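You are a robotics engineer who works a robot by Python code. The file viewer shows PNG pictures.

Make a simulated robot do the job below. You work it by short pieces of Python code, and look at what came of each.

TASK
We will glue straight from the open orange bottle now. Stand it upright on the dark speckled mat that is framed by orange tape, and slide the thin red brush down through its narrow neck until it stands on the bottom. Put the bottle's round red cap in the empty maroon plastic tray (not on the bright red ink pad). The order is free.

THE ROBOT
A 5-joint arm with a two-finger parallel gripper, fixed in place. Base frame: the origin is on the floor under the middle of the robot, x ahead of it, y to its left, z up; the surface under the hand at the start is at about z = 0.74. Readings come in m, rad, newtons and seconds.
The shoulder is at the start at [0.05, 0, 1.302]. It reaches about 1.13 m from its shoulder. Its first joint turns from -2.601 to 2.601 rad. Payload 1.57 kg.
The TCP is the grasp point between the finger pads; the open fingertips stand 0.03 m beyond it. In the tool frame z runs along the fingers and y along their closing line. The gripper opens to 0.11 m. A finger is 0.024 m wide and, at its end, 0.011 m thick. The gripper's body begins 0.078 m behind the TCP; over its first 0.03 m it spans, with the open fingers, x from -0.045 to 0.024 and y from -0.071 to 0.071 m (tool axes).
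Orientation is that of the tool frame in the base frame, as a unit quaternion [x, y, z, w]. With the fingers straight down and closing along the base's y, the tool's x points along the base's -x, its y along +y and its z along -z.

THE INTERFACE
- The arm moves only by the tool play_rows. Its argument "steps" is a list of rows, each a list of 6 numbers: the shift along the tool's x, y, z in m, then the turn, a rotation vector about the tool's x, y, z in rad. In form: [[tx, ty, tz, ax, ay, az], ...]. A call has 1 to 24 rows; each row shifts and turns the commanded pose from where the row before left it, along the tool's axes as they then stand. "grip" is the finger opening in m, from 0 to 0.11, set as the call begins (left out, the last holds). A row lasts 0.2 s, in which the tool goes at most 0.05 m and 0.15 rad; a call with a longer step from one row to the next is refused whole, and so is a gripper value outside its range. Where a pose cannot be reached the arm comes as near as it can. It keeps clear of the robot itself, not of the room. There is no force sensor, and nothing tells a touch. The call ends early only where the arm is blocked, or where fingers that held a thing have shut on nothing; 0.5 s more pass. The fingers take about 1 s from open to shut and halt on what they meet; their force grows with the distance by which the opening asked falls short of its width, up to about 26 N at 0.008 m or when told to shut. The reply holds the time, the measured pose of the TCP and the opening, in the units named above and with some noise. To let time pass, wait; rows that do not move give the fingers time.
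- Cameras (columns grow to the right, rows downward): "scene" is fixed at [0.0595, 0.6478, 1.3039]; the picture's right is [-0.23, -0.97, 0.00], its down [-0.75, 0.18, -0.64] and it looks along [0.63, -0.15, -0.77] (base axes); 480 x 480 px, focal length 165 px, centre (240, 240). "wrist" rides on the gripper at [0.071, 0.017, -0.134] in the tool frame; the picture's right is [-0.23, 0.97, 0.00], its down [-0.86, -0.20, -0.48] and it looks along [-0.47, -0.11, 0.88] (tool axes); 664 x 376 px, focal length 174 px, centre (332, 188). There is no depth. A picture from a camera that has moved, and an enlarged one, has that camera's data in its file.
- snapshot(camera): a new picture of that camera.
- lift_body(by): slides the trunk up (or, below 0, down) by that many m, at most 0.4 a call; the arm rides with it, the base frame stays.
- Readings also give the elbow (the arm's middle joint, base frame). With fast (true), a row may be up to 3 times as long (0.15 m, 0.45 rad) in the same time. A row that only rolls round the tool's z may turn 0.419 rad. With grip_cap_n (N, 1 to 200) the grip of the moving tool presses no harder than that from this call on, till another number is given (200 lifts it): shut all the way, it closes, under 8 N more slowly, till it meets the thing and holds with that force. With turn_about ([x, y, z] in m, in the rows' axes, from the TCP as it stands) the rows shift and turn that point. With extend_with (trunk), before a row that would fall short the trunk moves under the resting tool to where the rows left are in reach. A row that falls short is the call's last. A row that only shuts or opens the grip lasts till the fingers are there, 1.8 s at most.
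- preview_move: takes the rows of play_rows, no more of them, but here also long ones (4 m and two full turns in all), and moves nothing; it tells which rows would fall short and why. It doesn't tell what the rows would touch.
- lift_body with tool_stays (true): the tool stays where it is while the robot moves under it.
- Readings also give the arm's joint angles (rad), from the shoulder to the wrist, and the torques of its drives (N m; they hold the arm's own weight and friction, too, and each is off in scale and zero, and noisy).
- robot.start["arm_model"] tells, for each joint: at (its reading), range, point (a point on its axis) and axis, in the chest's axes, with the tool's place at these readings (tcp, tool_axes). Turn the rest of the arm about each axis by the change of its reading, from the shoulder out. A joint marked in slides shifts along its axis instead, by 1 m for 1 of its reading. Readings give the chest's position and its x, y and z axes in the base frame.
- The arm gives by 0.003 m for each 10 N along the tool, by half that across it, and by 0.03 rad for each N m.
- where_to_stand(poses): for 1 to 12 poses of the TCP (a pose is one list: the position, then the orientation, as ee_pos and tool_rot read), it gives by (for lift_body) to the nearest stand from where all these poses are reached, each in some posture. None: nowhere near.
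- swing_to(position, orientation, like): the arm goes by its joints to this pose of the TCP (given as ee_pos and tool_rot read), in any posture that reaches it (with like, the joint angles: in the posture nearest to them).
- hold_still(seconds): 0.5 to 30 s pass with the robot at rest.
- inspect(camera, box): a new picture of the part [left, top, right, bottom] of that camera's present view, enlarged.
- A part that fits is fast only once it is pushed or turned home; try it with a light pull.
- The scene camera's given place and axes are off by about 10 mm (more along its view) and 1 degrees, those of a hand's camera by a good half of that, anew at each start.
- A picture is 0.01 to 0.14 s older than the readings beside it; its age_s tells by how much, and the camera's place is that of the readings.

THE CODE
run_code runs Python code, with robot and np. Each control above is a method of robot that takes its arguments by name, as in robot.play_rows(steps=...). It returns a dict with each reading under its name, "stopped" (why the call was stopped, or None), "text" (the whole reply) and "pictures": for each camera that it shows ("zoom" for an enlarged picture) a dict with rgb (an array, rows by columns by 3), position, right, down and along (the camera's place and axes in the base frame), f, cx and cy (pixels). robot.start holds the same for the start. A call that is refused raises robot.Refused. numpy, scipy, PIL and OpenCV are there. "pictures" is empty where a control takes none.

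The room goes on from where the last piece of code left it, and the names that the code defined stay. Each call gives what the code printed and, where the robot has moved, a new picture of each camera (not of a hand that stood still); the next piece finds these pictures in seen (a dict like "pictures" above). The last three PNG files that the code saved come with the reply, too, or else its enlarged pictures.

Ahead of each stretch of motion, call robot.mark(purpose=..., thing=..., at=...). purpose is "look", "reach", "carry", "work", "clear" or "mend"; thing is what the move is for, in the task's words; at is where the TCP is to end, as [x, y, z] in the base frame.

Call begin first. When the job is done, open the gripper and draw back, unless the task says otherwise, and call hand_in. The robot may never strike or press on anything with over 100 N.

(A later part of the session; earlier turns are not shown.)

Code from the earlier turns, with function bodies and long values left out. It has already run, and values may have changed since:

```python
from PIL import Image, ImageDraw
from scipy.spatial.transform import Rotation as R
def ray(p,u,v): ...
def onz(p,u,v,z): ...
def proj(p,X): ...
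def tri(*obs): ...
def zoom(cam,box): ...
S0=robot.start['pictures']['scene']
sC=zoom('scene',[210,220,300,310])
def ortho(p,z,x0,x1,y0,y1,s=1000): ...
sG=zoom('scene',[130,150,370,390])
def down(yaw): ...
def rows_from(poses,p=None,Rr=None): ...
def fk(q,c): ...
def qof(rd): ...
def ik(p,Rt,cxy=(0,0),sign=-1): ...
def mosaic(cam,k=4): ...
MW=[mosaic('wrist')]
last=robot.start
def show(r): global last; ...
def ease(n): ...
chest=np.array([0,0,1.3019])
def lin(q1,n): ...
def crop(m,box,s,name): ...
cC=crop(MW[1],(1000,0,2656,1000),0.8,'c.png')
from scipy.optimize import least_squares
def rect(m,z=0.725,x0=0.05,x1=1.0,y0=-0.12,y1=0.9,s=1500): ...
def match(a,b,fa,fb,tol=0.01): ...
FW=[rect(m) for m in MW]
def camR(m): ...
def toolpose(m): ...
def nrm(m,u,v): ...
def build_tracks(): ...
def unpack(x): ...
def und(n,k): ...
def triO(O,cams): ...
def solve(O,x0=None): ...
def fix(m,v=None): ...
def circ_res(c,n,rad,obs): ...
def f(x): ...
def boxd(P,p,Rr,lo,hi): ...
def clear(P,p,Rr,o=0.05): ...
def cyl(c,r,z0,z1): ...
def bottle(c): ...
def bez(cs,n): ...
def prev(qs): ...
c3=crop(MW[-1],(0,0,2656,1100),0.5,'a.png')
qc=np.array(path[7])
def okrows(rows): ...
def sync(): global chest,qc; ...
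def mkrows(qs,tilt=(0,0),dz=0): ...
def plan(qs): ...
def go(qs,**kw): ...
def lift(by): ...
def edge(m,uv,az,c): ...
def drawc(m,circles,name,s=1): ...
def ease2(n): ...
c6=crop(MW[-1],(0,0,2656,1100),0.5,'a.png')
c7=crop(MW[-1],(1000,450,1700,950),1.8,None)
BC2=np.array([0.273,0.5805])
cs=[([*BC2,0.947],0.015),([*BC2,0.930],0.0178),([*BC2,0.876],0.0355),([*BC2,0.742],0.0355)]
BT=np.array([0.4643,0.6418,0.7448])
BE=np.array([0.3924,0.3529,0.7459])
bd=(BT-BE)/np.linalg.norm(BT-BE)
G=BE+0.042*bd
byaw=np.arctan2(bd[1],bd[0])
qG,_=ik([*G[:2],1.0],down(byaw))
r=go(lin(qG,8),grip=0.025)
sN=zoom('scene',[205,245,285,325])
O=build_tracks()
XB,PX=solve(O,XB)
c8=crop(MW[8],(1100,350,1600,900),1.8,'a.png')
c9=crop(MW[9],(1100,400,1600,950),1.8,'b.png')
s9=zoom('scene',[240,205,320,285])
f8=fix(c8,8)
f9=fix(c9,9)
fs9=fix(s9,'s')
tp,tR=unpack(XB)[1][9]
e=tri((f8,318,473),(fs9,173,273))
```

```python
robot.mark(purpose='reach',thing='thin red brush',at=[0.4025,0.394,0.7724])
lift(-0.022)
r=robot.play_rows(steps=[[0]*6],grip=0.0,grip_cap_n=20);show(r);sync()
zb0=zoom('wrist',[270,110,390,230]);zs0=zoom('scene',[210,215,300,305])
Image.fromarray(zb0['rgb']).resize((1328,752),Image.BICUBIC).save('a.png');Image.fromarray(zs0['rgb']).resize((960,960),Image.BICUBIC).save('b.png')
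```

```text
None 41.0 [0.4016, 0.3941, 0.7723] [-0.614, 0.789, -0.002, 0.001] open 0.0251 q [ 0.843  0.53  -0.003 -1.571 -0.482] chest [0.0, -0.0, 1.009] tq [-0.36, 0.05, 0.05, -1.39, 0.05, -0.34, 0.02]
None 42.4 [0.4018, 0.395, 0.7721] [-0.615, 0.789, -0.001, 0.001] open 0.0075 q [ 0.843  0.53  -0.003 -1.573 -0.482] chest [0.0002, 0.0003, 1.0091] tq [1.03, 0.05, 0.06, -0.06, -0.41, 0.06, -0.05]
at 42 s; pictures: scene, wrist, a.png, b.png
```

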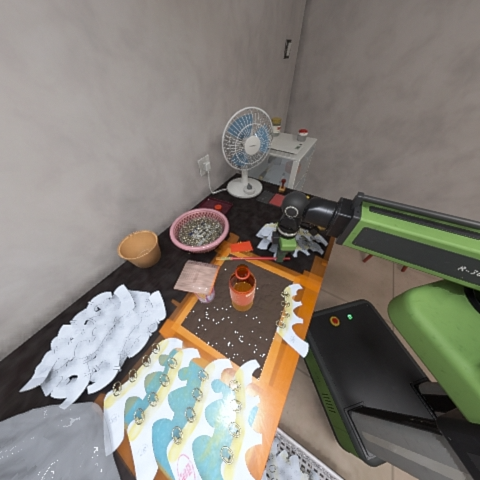

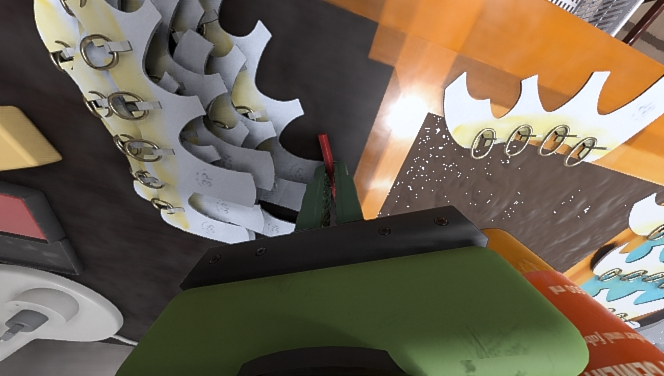

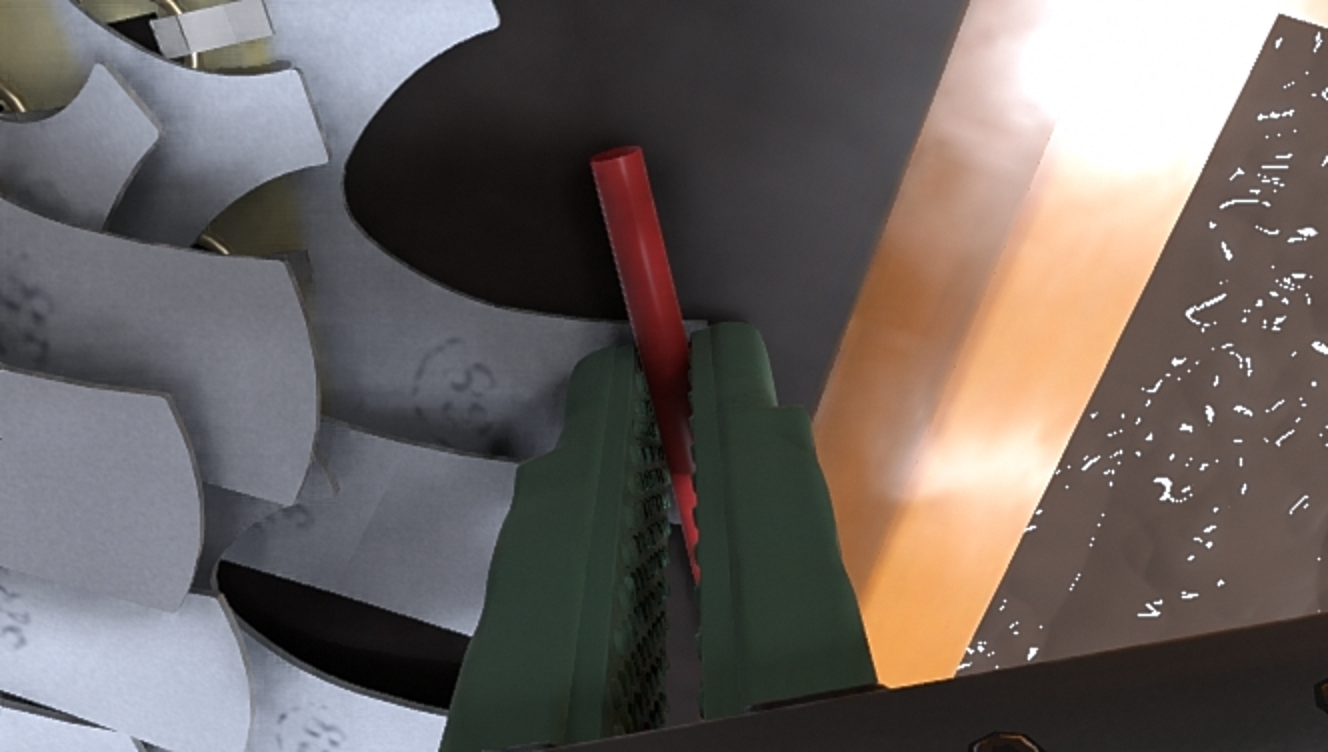

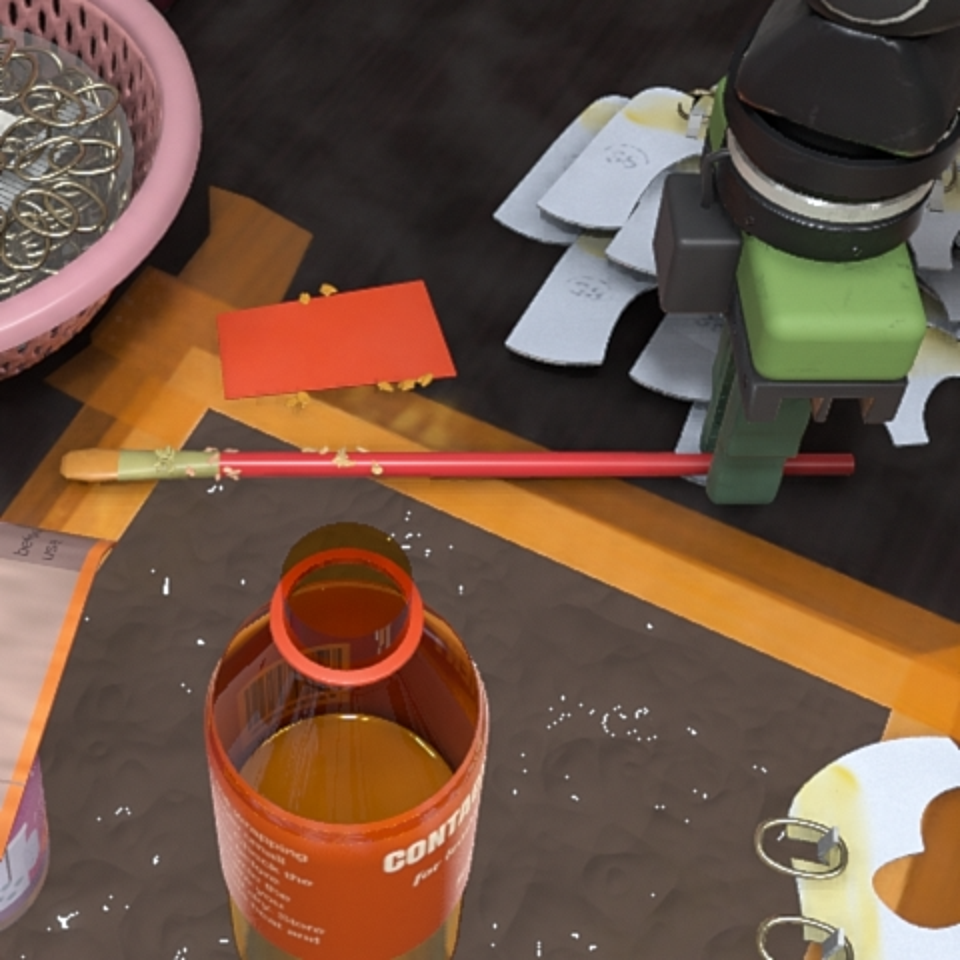

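```python
pG=np.array(last['ee_pos']);RG=R.from_quat(last['tool_rot'])
print('tip in tool',RG.inv().apply(onz(fix(zs0,'s'),30,232.5,0.7448)-pG))
robot.mark(purpose='carry',thing='thin red brush',at=[0.289,0.558,1.229])
lift(0.22)
zb1=zoom('wrist',[270,110,390,230]);Image.fromarray(zb1['rgb']).resize((1328,752),Image.BICUBIC).save('a.png')
p1,R1=fk(qc,chest);TIP=np.array([-0.2557,0,0.026])
u=proj(fix(S0,'s'),np.array([p1+R1.apply(TIP),p1+R1.apply([0.042,0,0.026])]));print(u)
cu=u.mean(0);h=int(abs(u[0,0]-u[1,0])/2+10)
zs1=zoom('scene',[int(cu[0])-h,int(cu[1])-h,int(cu[0])+h,int(cu[1])+h]);Image.fromarray(zs1['rgb']).resize((960,960),Image.BICUBIC).save('b.png')
zs1t=zoom('scene',[int(u[0,0])-30,int(u[0,1])-40,int(u[0,0])+50,int(u[0,1])+40])
L1=last
cN=crop(sN,(130,90,330,290),4.5,None)
BC2=np.array([0.2742,0.5795])
drawc(fix(cN,'s'),[([*BC2,0.947],0.015),([*BC2,0.930],0.0178)],'c.png')
```

```text
tip in tool [-0.2545 -0.0004  0.0274]
None 45.4 [0.4019, 0.3942, 0.9914] [-0.615, 0.789, -0.003, -0.002] open 0.0075 q [ 0.841  0.53  -0.003 -1.574 -0.482] chest [-0.0006, 0.0003, 1.2298] tq [-0.38, 0.04, 0.05, -0.4, -0.06, -0.01, 0.05]
[[206.7245 216.8246]
 [305.9832 216.5046]]
at 45 s; pictures: scene, wrist, a.png, b.png, c.png
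```

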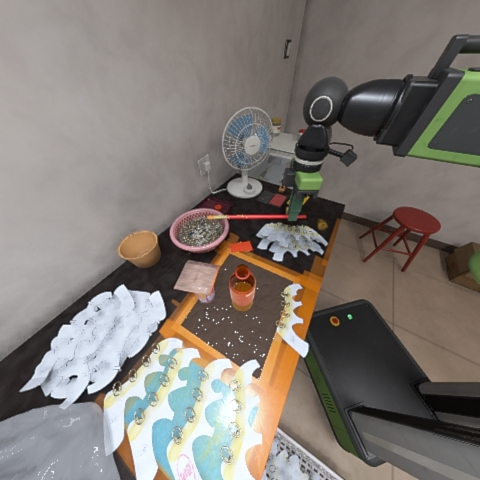

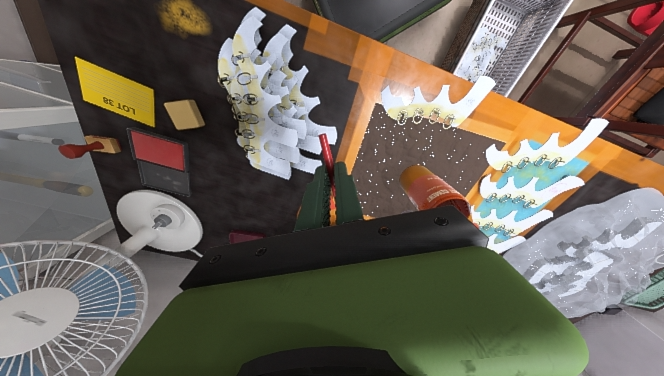

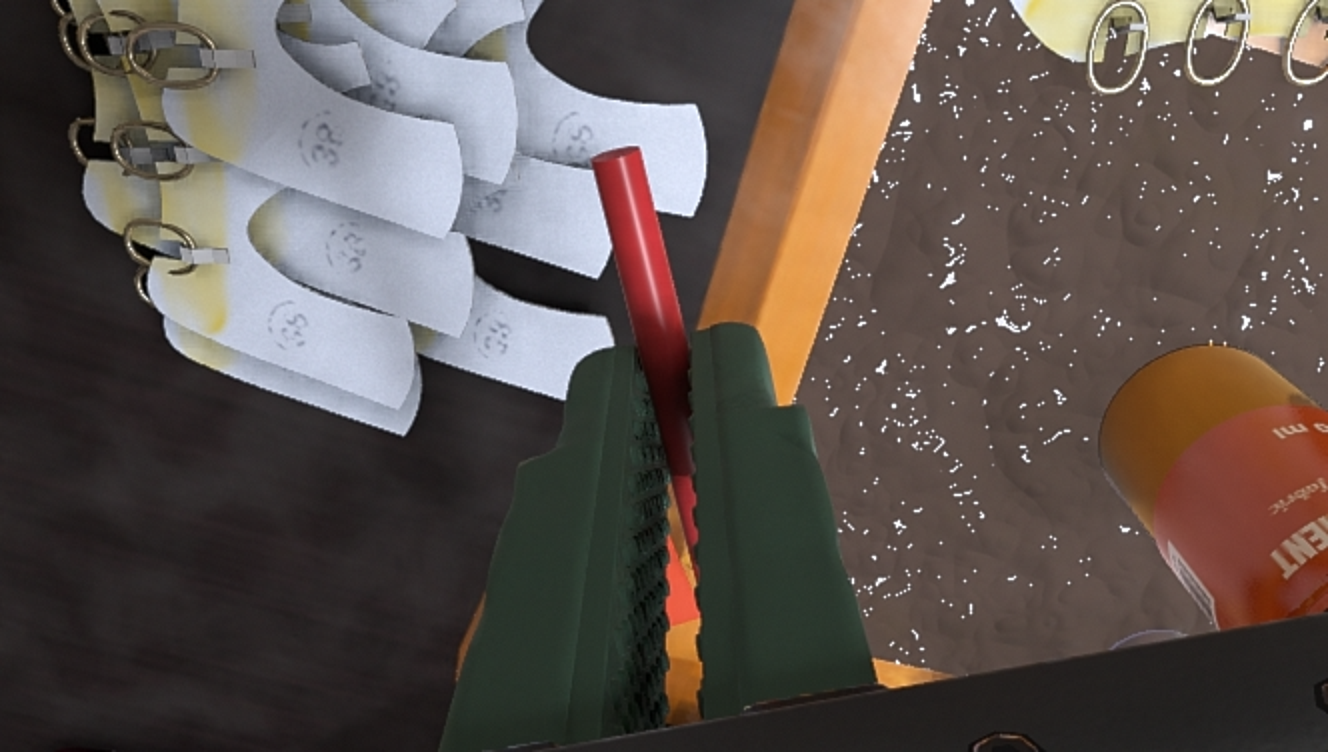

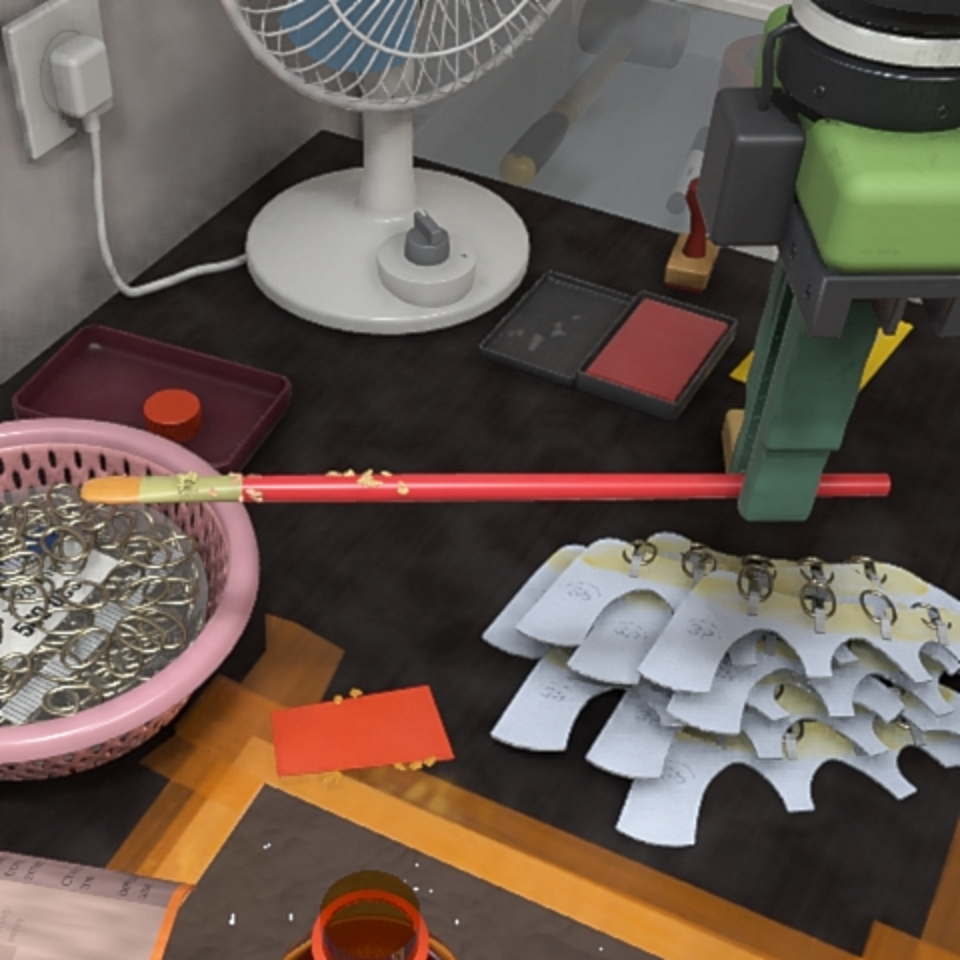

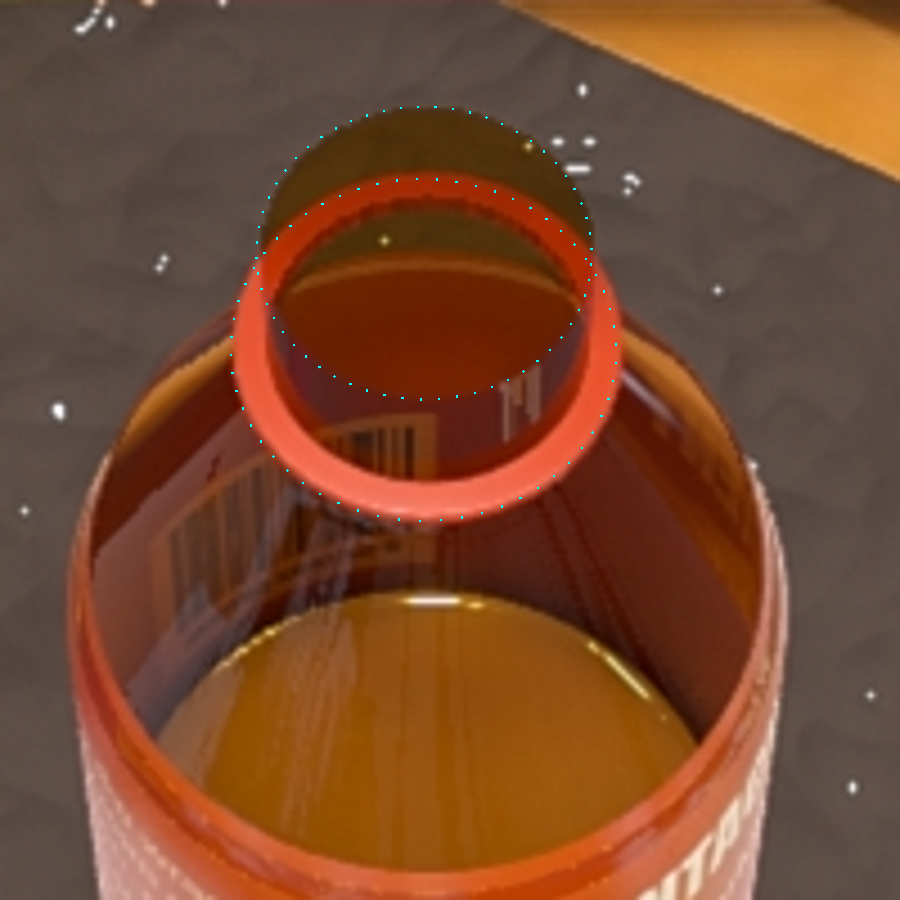

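```python
def intool(m,u,v,p,Rr,ax=1,val=0):
    o,d=ray(m,u,v);o=Rr.inv().apply(o-p);d=Rr.inv().apply(d);return o+d*(val-o[ax])/d[ax]
fs=fix(zs1,'s')
for p,Rr in ((p1,R1),(np.array(L1['ee_pos']),R.from_quat(L1['tool_rot']))):
    print(intool(fs,40,245.5,p,Rr),intool(fs,444.5,242.5,p,Rr))
TIP=np.array([-0.2552,0,0.0275]);END=np.array([0.0425,0,0.026])
def solve_q(target,q0,r=0.53):
    def f(x):
        q=[x[0],r,*x[1:]];p,Rr=fk(q,chest);return np.r_[(p+Rr.apply(TIP))[:2]-target,(p+Rr.apply(END))[:2]-target]
    s=least_squares(f,[q0[0],*q0[2:]],xtol=1e-12,ftol=1e-12,gtol=1e-12);return np.array([s.x[0],r,*s.x[1:]])
qI=solve_q(BC2,[0.78,0.53,1.57,-1.45,1.57],r=0.537);print(qI)
def sm(t):t=np.clip(t,0,1);return 0.3*t+0.7*(0.5-0.5*np.cos(np.pi*t))
n=24;pth=[]
for k in range(1,n+1):
    t=k/n;q=qc+(qI-qc)*sm(t)
    tt=min(1,t/0.85);q[2]=qc[2]+(qI[2]-qc[2])*(0.55*sm(tt)+0.45*np.sin(tt*np.pi/2))
    q[4]=qc[4]+(qI[4]-qc[4])*(0.45*t+0.55*sm(t**1.25))
    pth.append(q)
rows=mkrows(pth)
for q,rw in zip(pth,rows):
    p,Rr=fk(q,chest);T=p+Rr.apply(TIP);print(p,T,np.linalg.norm(T[:2]-BC2).round(3),np.linalg.norm(rw[:3]).round(3),np.linalg.norm(rw[3:]).round(3))
print(robot.preview_move(steps=rows)['text'])
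```

```text
[-0.2557  0.      0.0281] [0.043  0.     0.0265]
[-0.2557 -0.      0.0259] [ 0.0423 -0.      0.0253]
[ 0.7637  0.537   1.5657 -1.4727  1.5713]
[0.3912 0.4054 0.9924] [0.464  0.6507 0.9719] 0.203 0.016 0.085
[0.3787 0.4176 0.9944] [0.4632 0.6595 0.9812] 0.205 0.018 0.093
[0.3656 0.4306 0.9981] [0.4632 0.6679 0.9908] 0.209 0.019 0.101
[0.3523 0.4442 1.0038] [0.464  0.6753 1.0004] 0.213 0.02 0.109
[0.3391 0.4582 1.0117] [0.4655 0.6816 1.0095] 0.217 0.021 0.117
[0.3263 0.4722 1.022 ] [0.4677 0.6864 1.0175] 0.221 0.022 0.124
[0.3143 0.4859 1.0345] [0.4701 0.6896 1.0238] 0.225 0.022 0.13
[0.3034 0.499  1.0492] [0.4721 0.6913 1.028 ] 0.227 0.022 0.135
[0.2939 0.511  1.0656] [0.473  0.6914 1.0298] 0.228 0.023 0.139
[0.2862 0.5218 1.0835] [0.4721 0.6902 1.0291] 0.227 0.022 0.142
[0.2802 0.5312 1.1023] [0.4687 0.6878 1.0261] 0.223 0.022 0.144
[0.276  0.539  1.1215] [0.4623 0.6845 1.0214] 0.215 0.021 0.144
[0.2735 0.5453 1.1404] [0.4526 0.6804 1.0155] 0.205 0.02 0.144
[0.2726 0.5501 1.1585] [0.4395 0.6754 1.0091] 0.191 0.019 0.141
[0.273  0.5535 1.1752] [0.4236 0.6697 1.0028] 0.174 0.017 0.138
[0.2744 0.5559 1.1903] [0.4053 0.663  0.9972] 0.155 0.015 0.133
[0.2764 0.5573 1.2032] [0.3856 0.6554 0.9926] 0.135 0.013 0.126
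[0.2789 0.5582 1.2138] [0.3653 0.6466 0.9889] 0.113 0.011 0.119
[0.2814 0.5586 1.2219] [0.3456 0.6368 0.9859] 0.091 0.008 0.11
[0.2839 0.5587 1.2273] [0.3271 0.6258 0.9833] 0.07 0.006 0.1
[0.2861 0.5588 1.2287] [0.3116 0.613  0.9791] 0.05 0.003 0.089
[0.2879 0.5588 1.2287] [0.2979 0.6003 0.9756] 0.032 0.002 0.08
[0.2893 0.5589 1.2287] [0.2854 0.5891 0.9738] 0.015 0.001 0.071
[0.2904 0.5589 1.2287] [0.2742 0.5795 0.9734] 0.0 0.001 0.061
every row is in reach
at 45 s; pictures: scene, wrist
```

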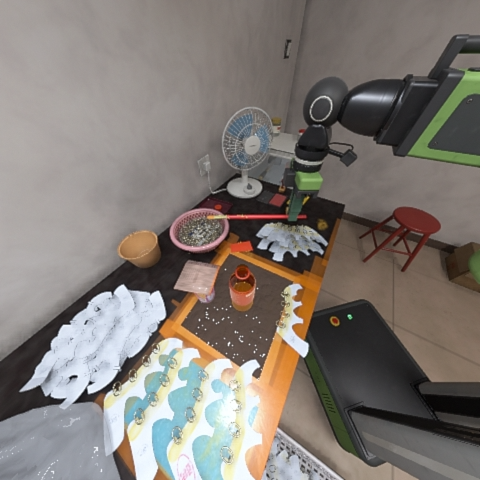

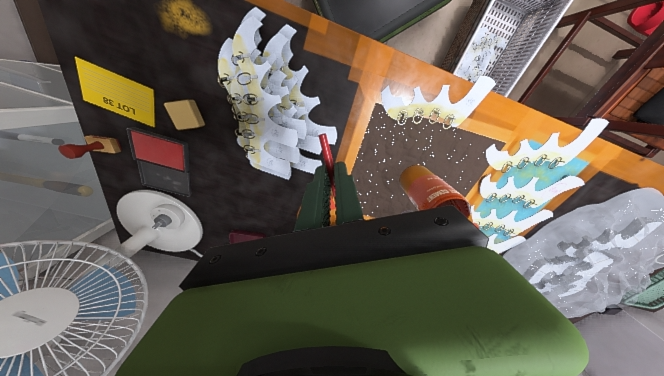

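```python
robot.mark(purpose='carry',thing='thin red brush',at=[0.290,0.559,1.229])
r=go(pth)
def view_ins():
    global zn,za,cn
    zn=zoom('scene',[205,225,285,305]);za=zoom('scene',[150,110,350,310])
    cn=crop(zn,(130,130,330,370),4,None)
    p,Rr=fk(qc,chest);T=p+Rr.apply(TIP);print('tip',T,'end',p+Rr.apply(END))
    p2,R2=np.array(last['ee_pos']),R.from_quat(last['tool_rot']);print('tip',p2+R2.apply(TIP),'end',p2+R2.apply(END))
    drawc(fix(cn,'s'),[([*BC2,0.947],0.015),([*BC2,0.947],0.0002),(T,0.0003),([*BC2,T[2]],0.001)],'a.png')
    drawc(fix(za,'s'),[(T,0.0003),(p+Rr.apply(END),0.004)],'b.png',2)
    zb=zoom('wrist',[270,110,390,230]);Image.fromarray(zb['rgb']).resize((1328,752),Image.BICUBIC).save('c.png')
view_ins()
```

```text
plan (0, 0) [-0.0015 -0.0008 -0.      0.0007  0.0015]
None 50.7 [0.289, 0.5595, 1.2282] [0.31, 0.638, 0.307, -0.635] open 0.0075 q [ 0.766  0.537  1.566 -1.473  1.573] chest [-0.0006, 0.0003, 1.2297] tq [0.36, 0.04, 0.05, 0.04, 1.33, -0.06, 0.01]
  aimed [0.2904 0.5589 1.2287] [ 0.7637  0.537   1.5657 -1.4727  1.5713]
tip [0.2724 0.5797 0.9733] end [0.2729 0.58   1.271 ]
tip [0.2725 0.5796 0.9728] end [0.2728 0.5801 1.2706]
at 51 s; pictures: scene, wrist, a.png, b.png, c.png
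```

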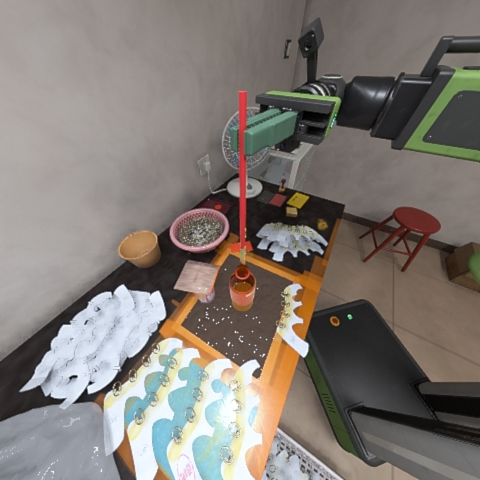

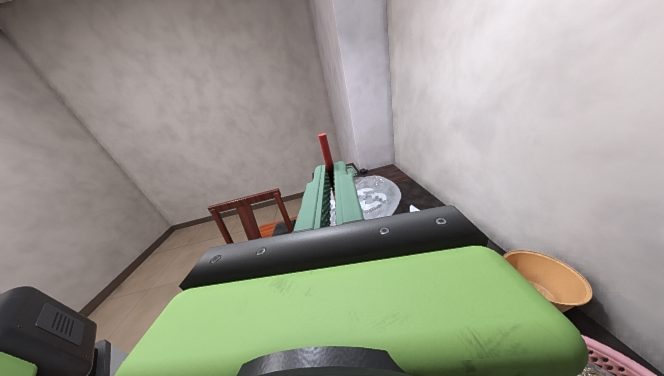

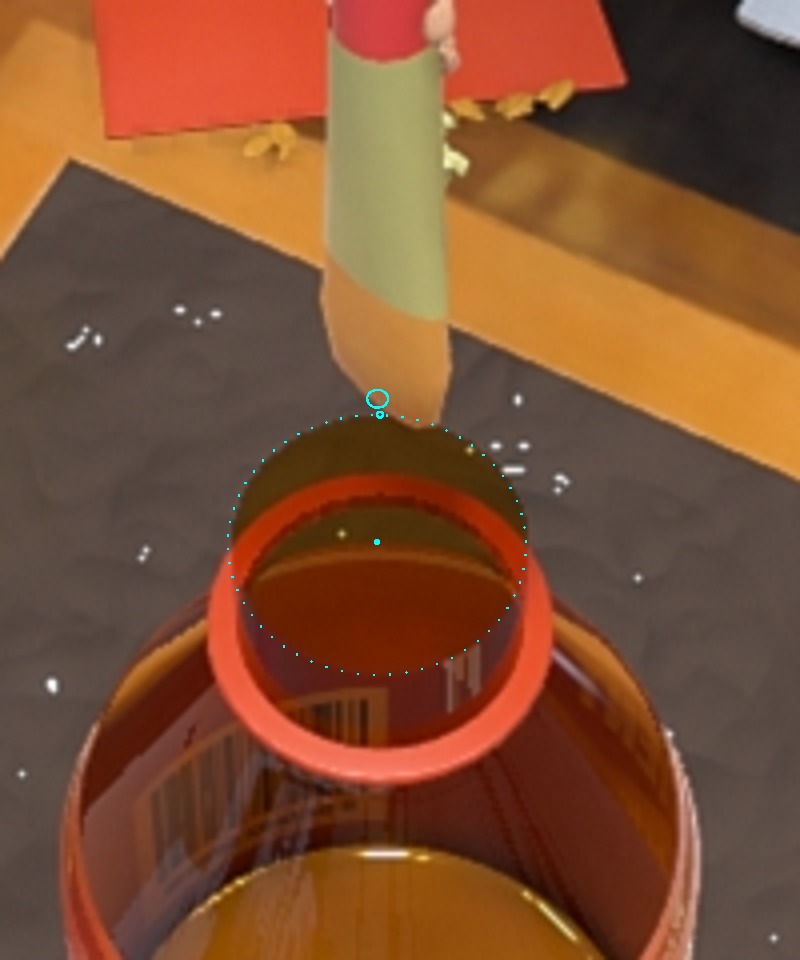

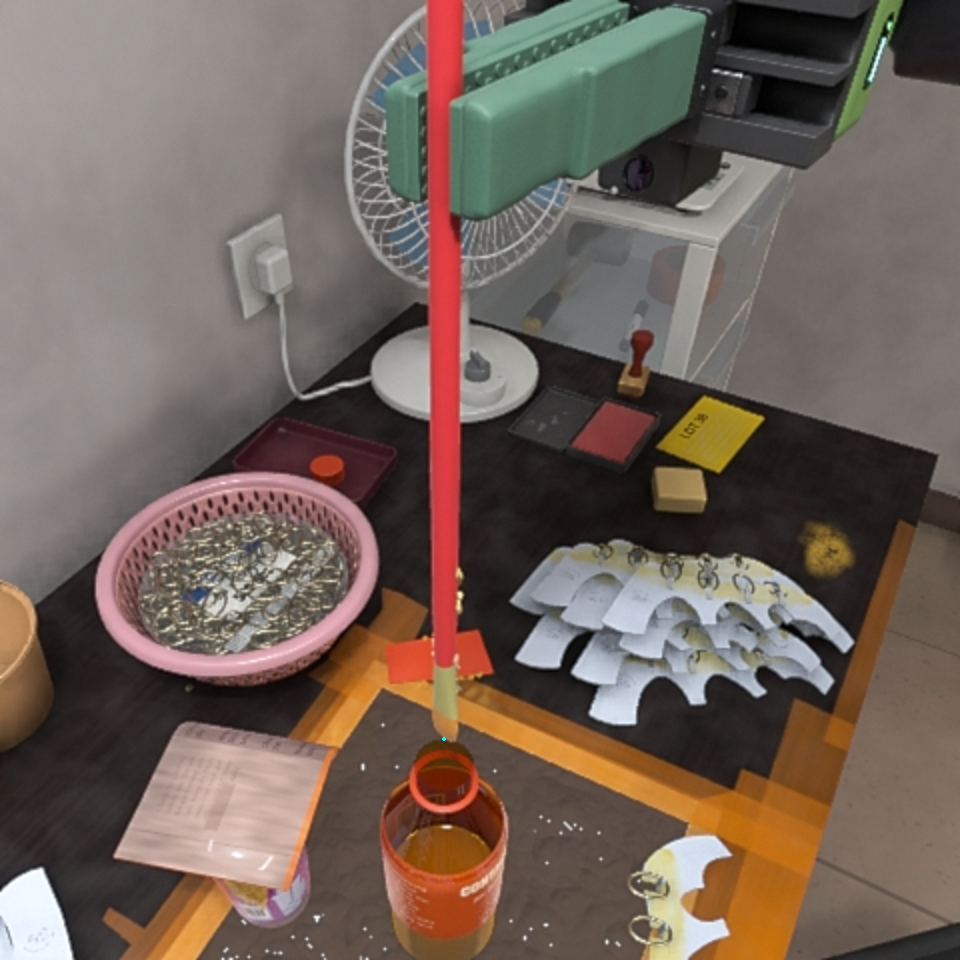

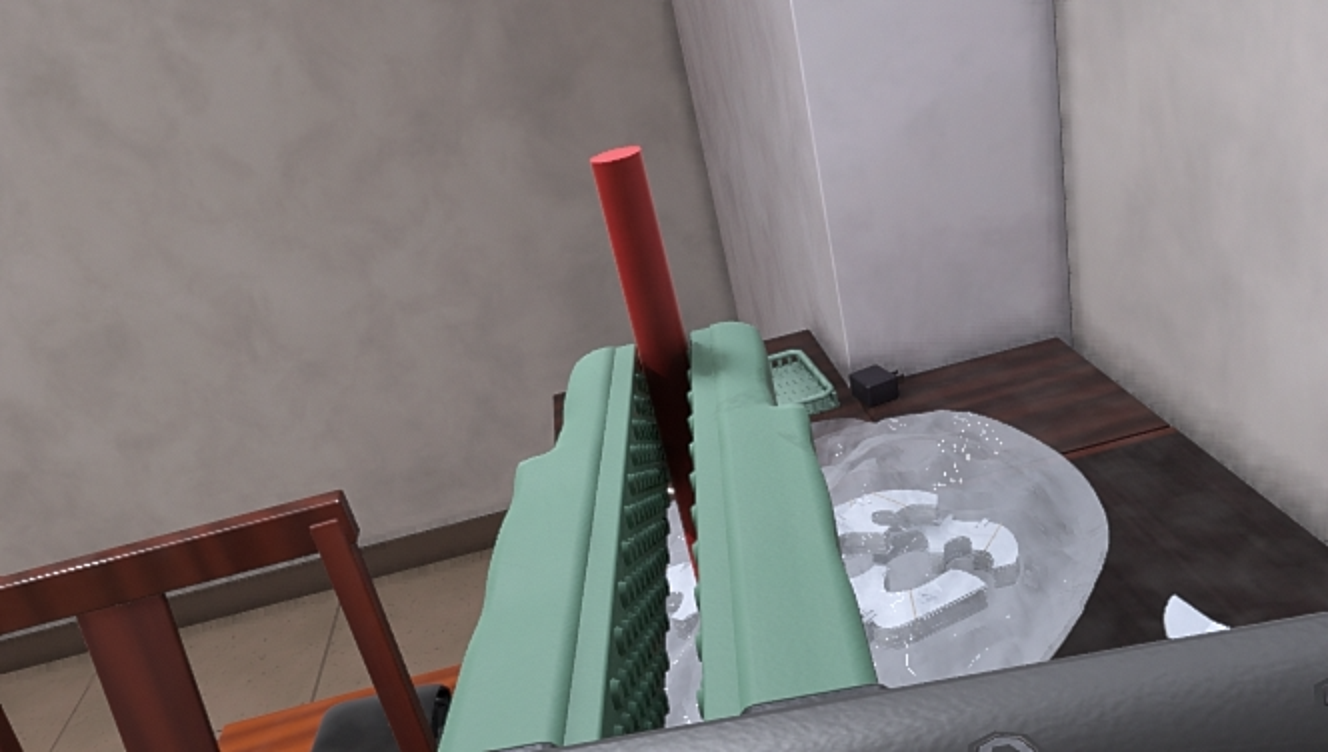

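```python
print(onz(fix(cn,'s'),390,398,0.973))
robot.mark(purpose='work',thing='thin red brush',at=[0.289,0.5595,1.0])
lift(-0.045)
view_ins()
```

```text
[0.2742 0.5783 0.973 ]
None 51.7 [0.2894, 0.5603, 1.1833] [0.309, 0.638, 0.308, -0.635] open 0.0075 q [ 0.766  0.537  1.566 -1.473  1.573] chest [-0.0002, 0.0003, 1.1838] tq [-0.29, 0.04, 0.06, 0.15, 1.43, 0.01, -0.01]
tip [0.2728 0.5797 0.9274] end [0.2733 0.58   1.2251]
tip [0.2732 0.5811 0.928 ] end [0.2732 0.5808 1.2257]
at 52 s; pictures: scene, wrist, a.png, b.png, c.png
```

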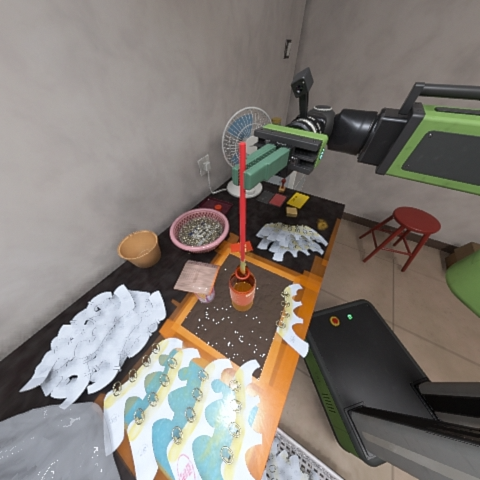

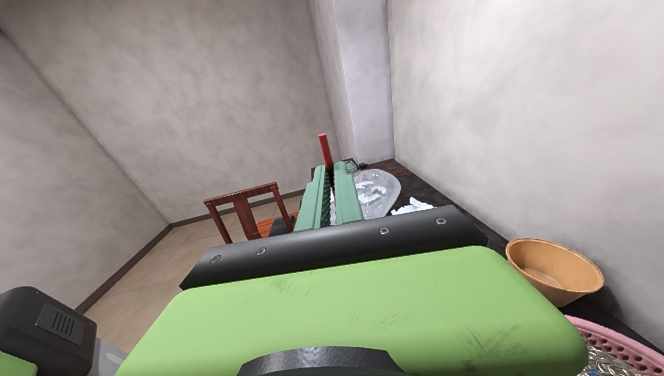

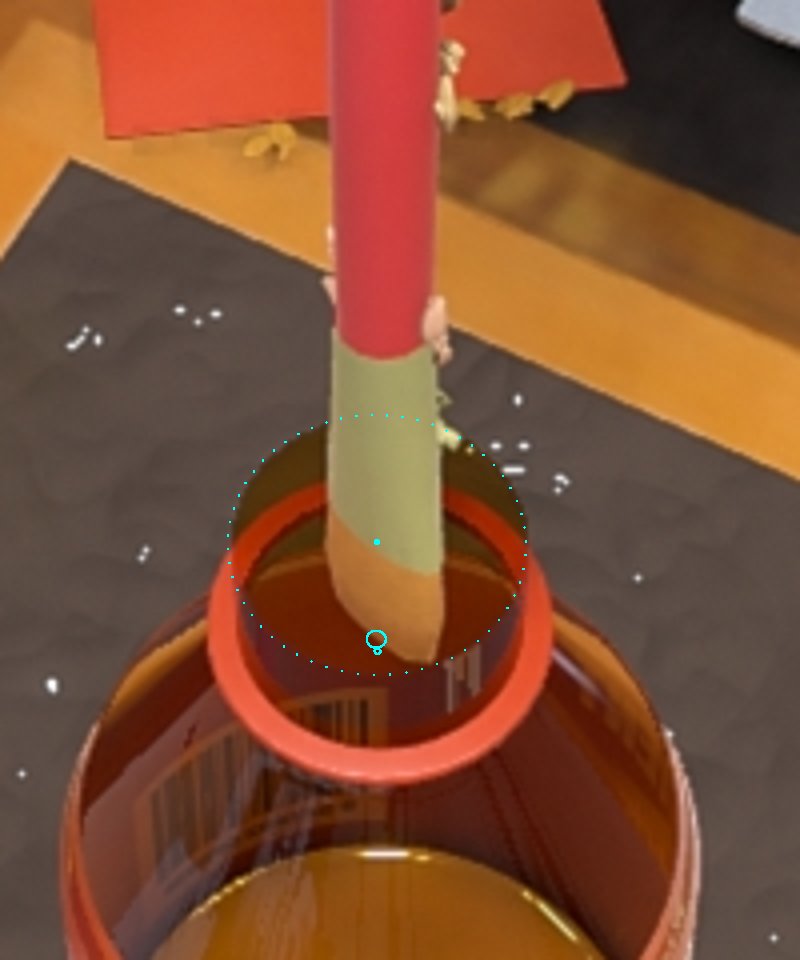

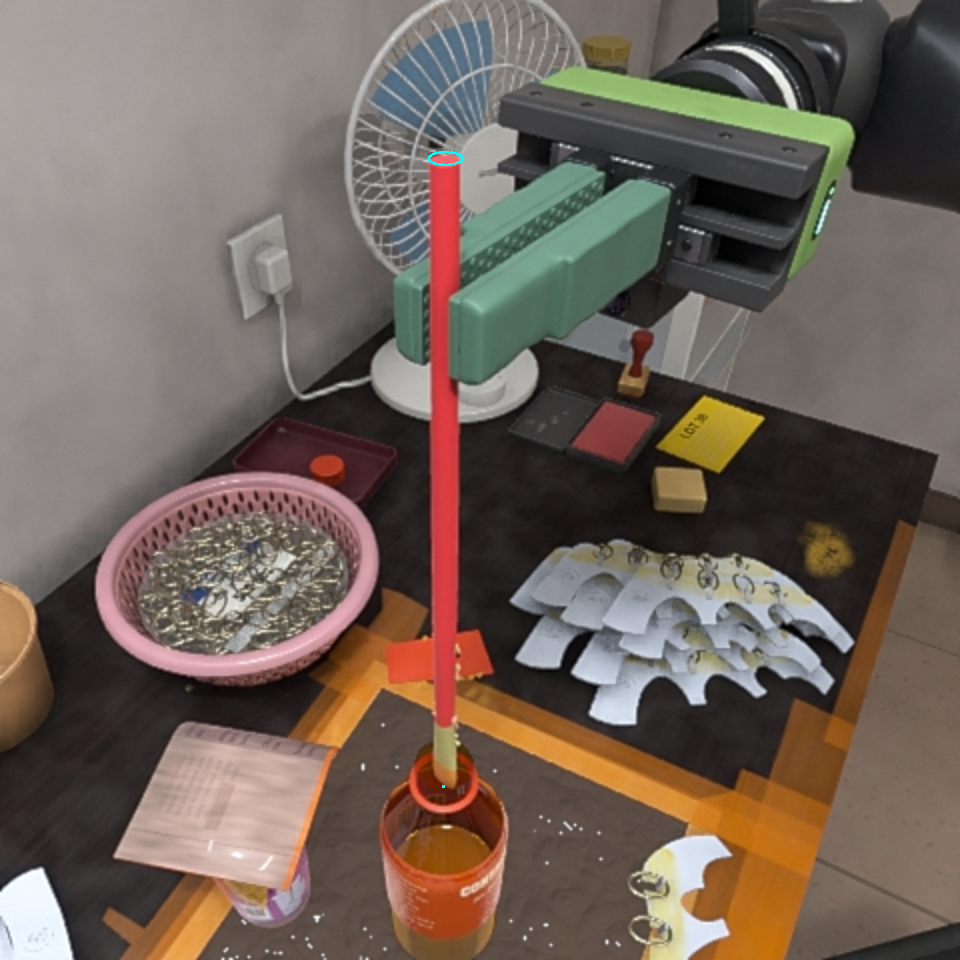

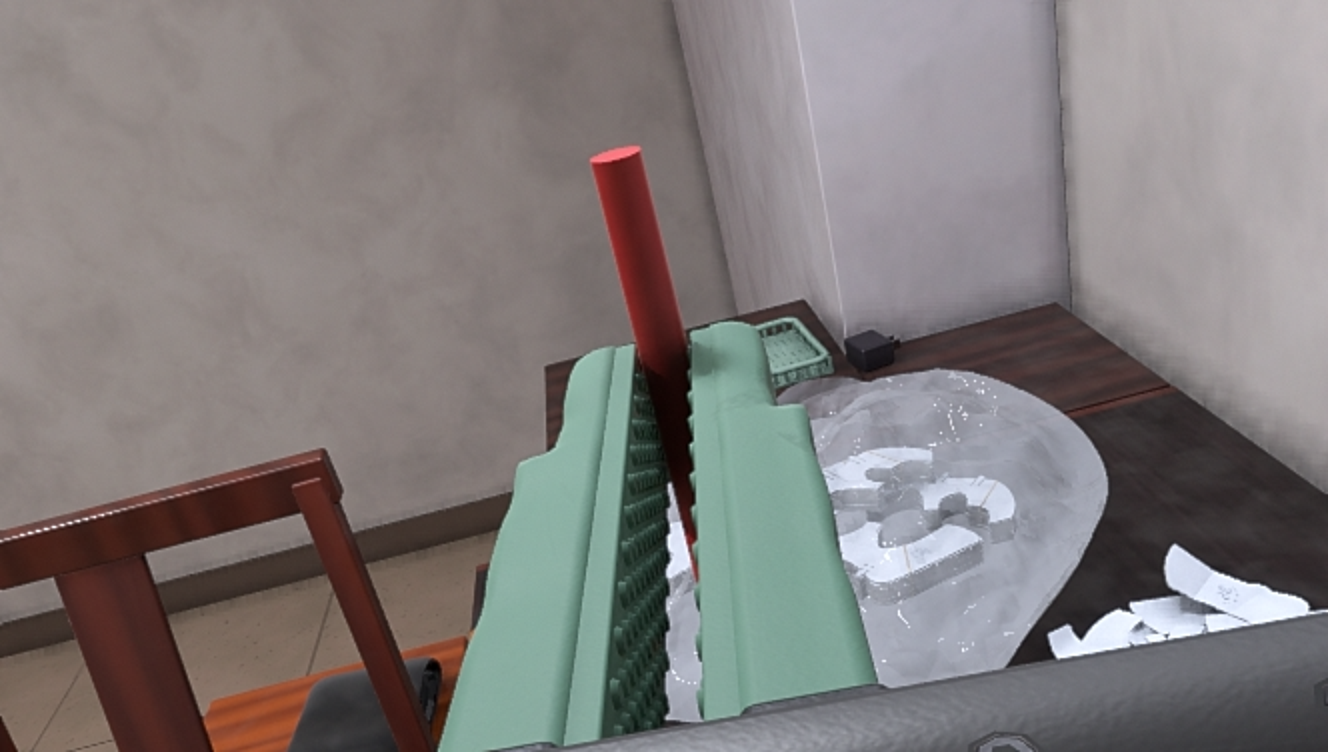

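```python
robot.mark(purpose='work',thing='thin red brush',at=[0.289,0.5595,1.0])
lift(-0.183)
view_ins()
```

```text
None 54.2 [0.2899, 0.561, 1.0013] [0.309, 0.638, 0.307, -0.635] open 0.0075 q [ 0.766  0.537  1.566 -1.473  1.573] chest [0.0011, -0.0009, 1.0006] tq [-0.27, 0.04, 0.06, -0.21, 1.5, 0.02, -0.01]
tip [0.2741 0.5785 0.7442] end [0.2746 0.5788 1.0419]
tip [0.2735 0.5814 0.746 ] end [0.2737 0.5816 1.0437]
at 54 s; pictures: scene, wrist, a.png, b.png, c.png
```

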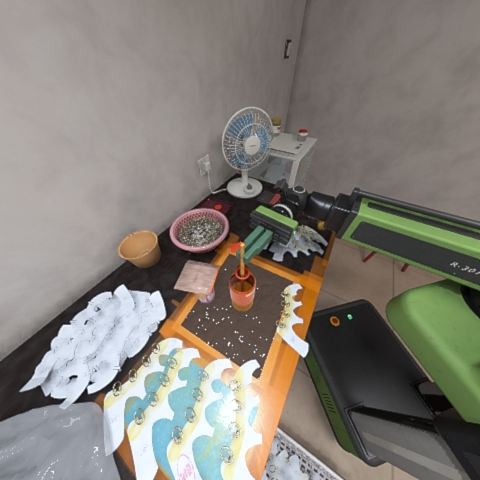

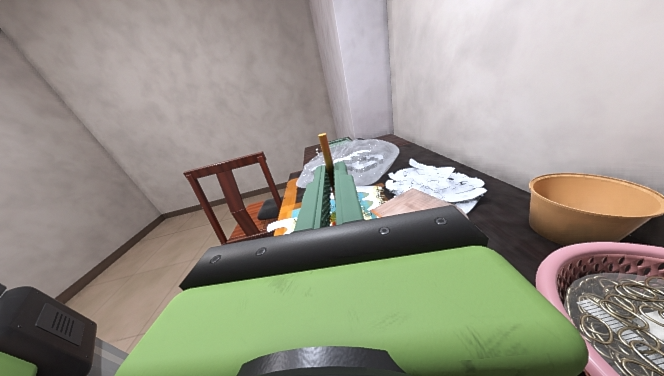

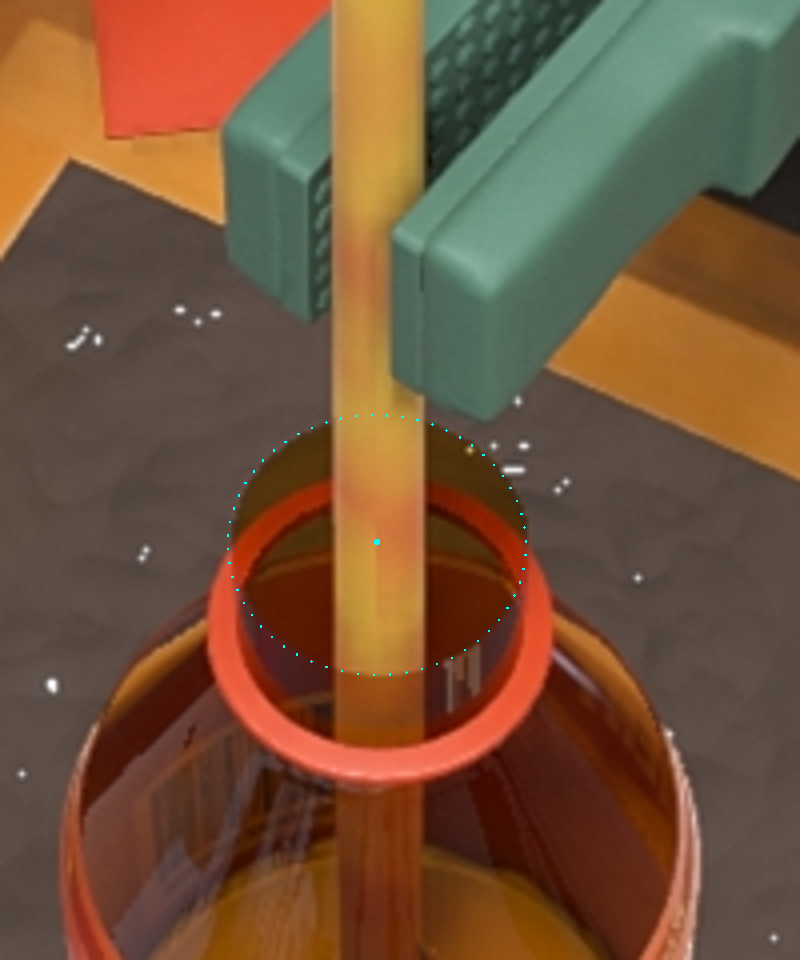

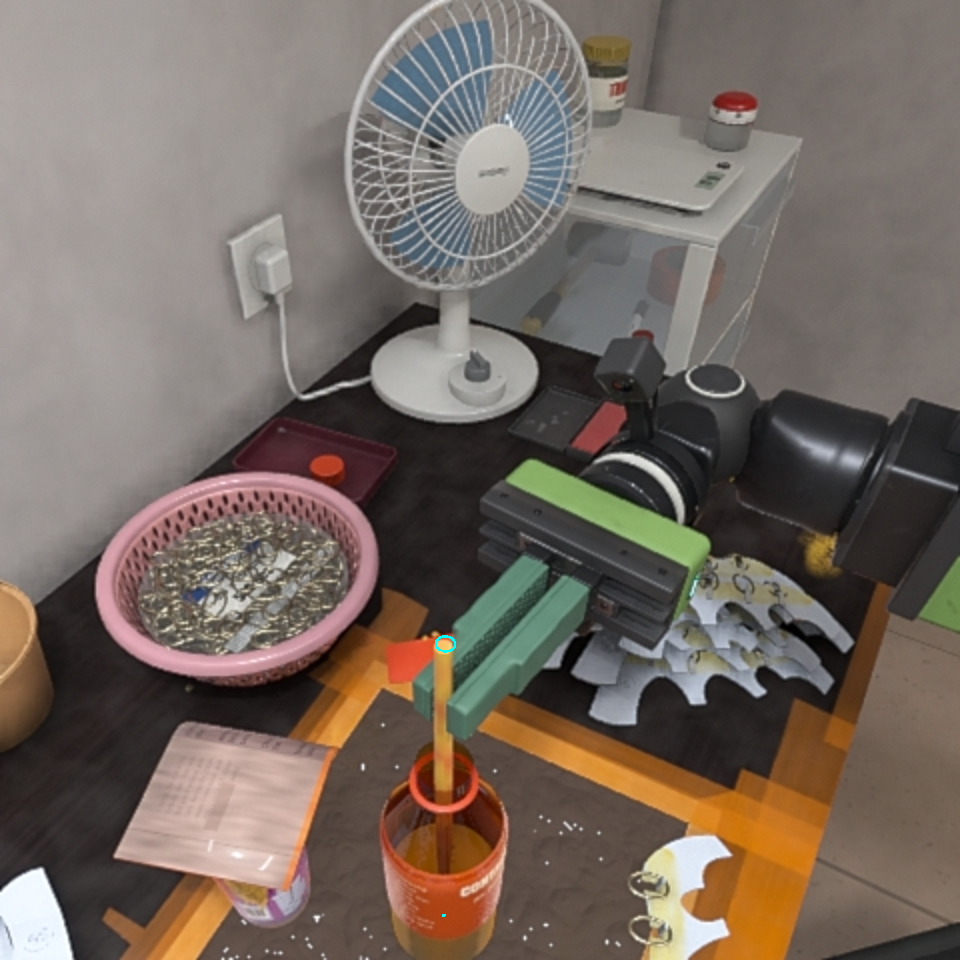

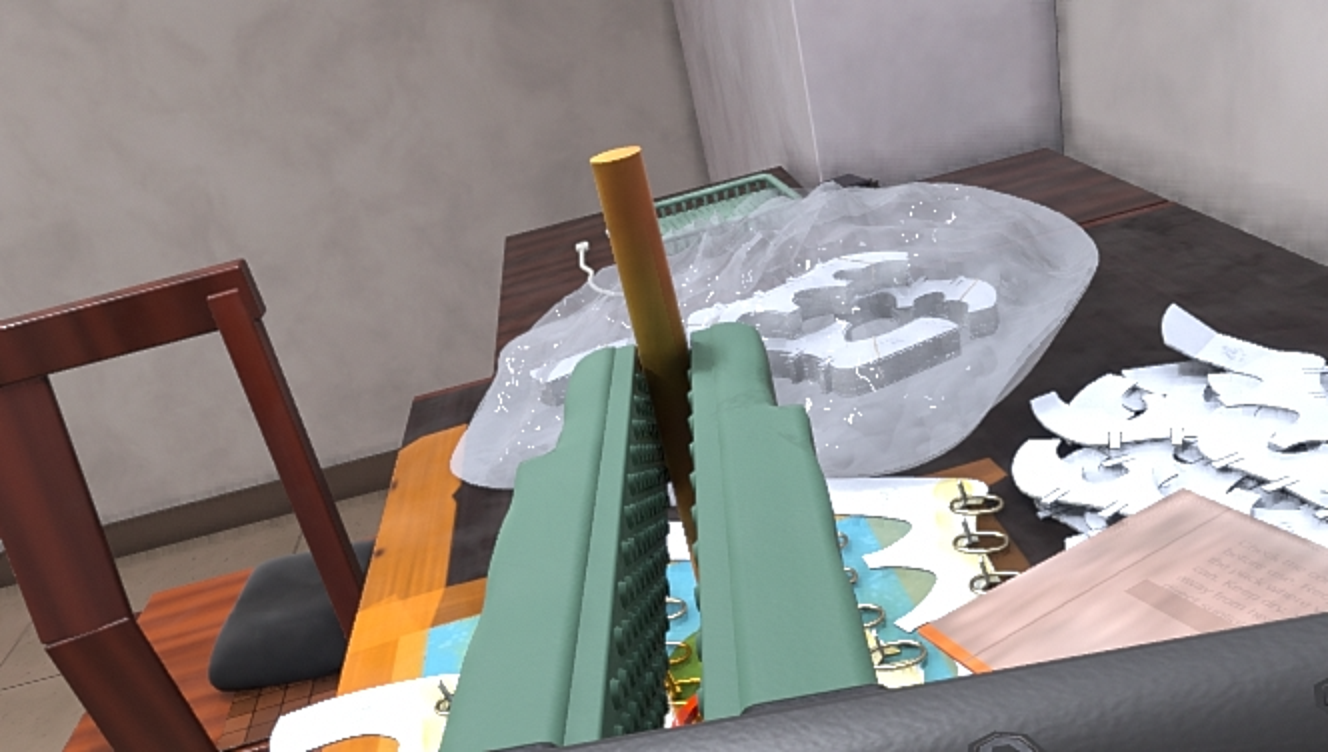

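```python
qE=qc+np.array([-0.26,0.01,0,0.1,0])
robot.mark(purpose='clear',thing='thin red brush',at=[float(v) for v in fk(qE,chest)[0]])
rows=[[0]*6]*3+plan(lin(qE,8))
r=robot.play_rows(steps=rows,grip=0.07);show(r);sync();print(r['text'])
zf=zoom('scene',[200,230,290,320]);Image.fromarray(zf['rgb']).resize((960,960),Image.BICUBIC).save('a.png')
wf=zoom('wrist',[220,70,440,220]);Image.fromarray(wf['rgb']).resize((1328,752),Image.BICUBIC).save('b.png')
sG2=zoom('scene',[130,150,370,390])
Image.fromarray(np.hstack([sG['rgb'],sG2['rgb']])).resize((1600,800),Image.BICUBIC).save('c.png')
```

```text
plan (0, 0) [-0.003  -0.0023 -0.0015 -0.0008 -0.      0.0007  0.0015  0.0022  0.003 ]
None 57.8 [0.4567, 0.4907, 1.0] [0.418, 0.573, 0.415, -0.569] open 0.0699 q [ 0.504  0.546  1.564 -1.375  1.573] chest [0.0011, -0.0008, 1.0008] tq [0.36, 0.04, 0.05, 0.18, 1.26, 0.04, 0.01]
time_s: 57.8
ee_pos: [0.4567, 0.4907, 1.0]
tool_rot: [0.418, 0.573, 0.415, -0.569]
opening: 0.0699
joint angles: [-0.504, 0.0, 0.0, 0.026, 1.564, -1.375, 1.573]
joint torques: [0.36, 0.04, 0.05, 0.18, 1.26, 0.04, 0.01]
elbow: [0.4383, 0.2168, 1.0013]
joints allow a turn about the tool's z of: [1.396, -4.538]
trunk travel left (down, up): [-0.497, 0.473]
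chest position: [0.0011, -0.0008, 1.0008]
chest axes: [[1.0, 0.0, 0.0001], [0.0, 1.0, -0.0001], [-0.0001, 0.0001, 1.0]]
at 58 s; pictures: scene, wrist, a.png, b.png, c.png
```

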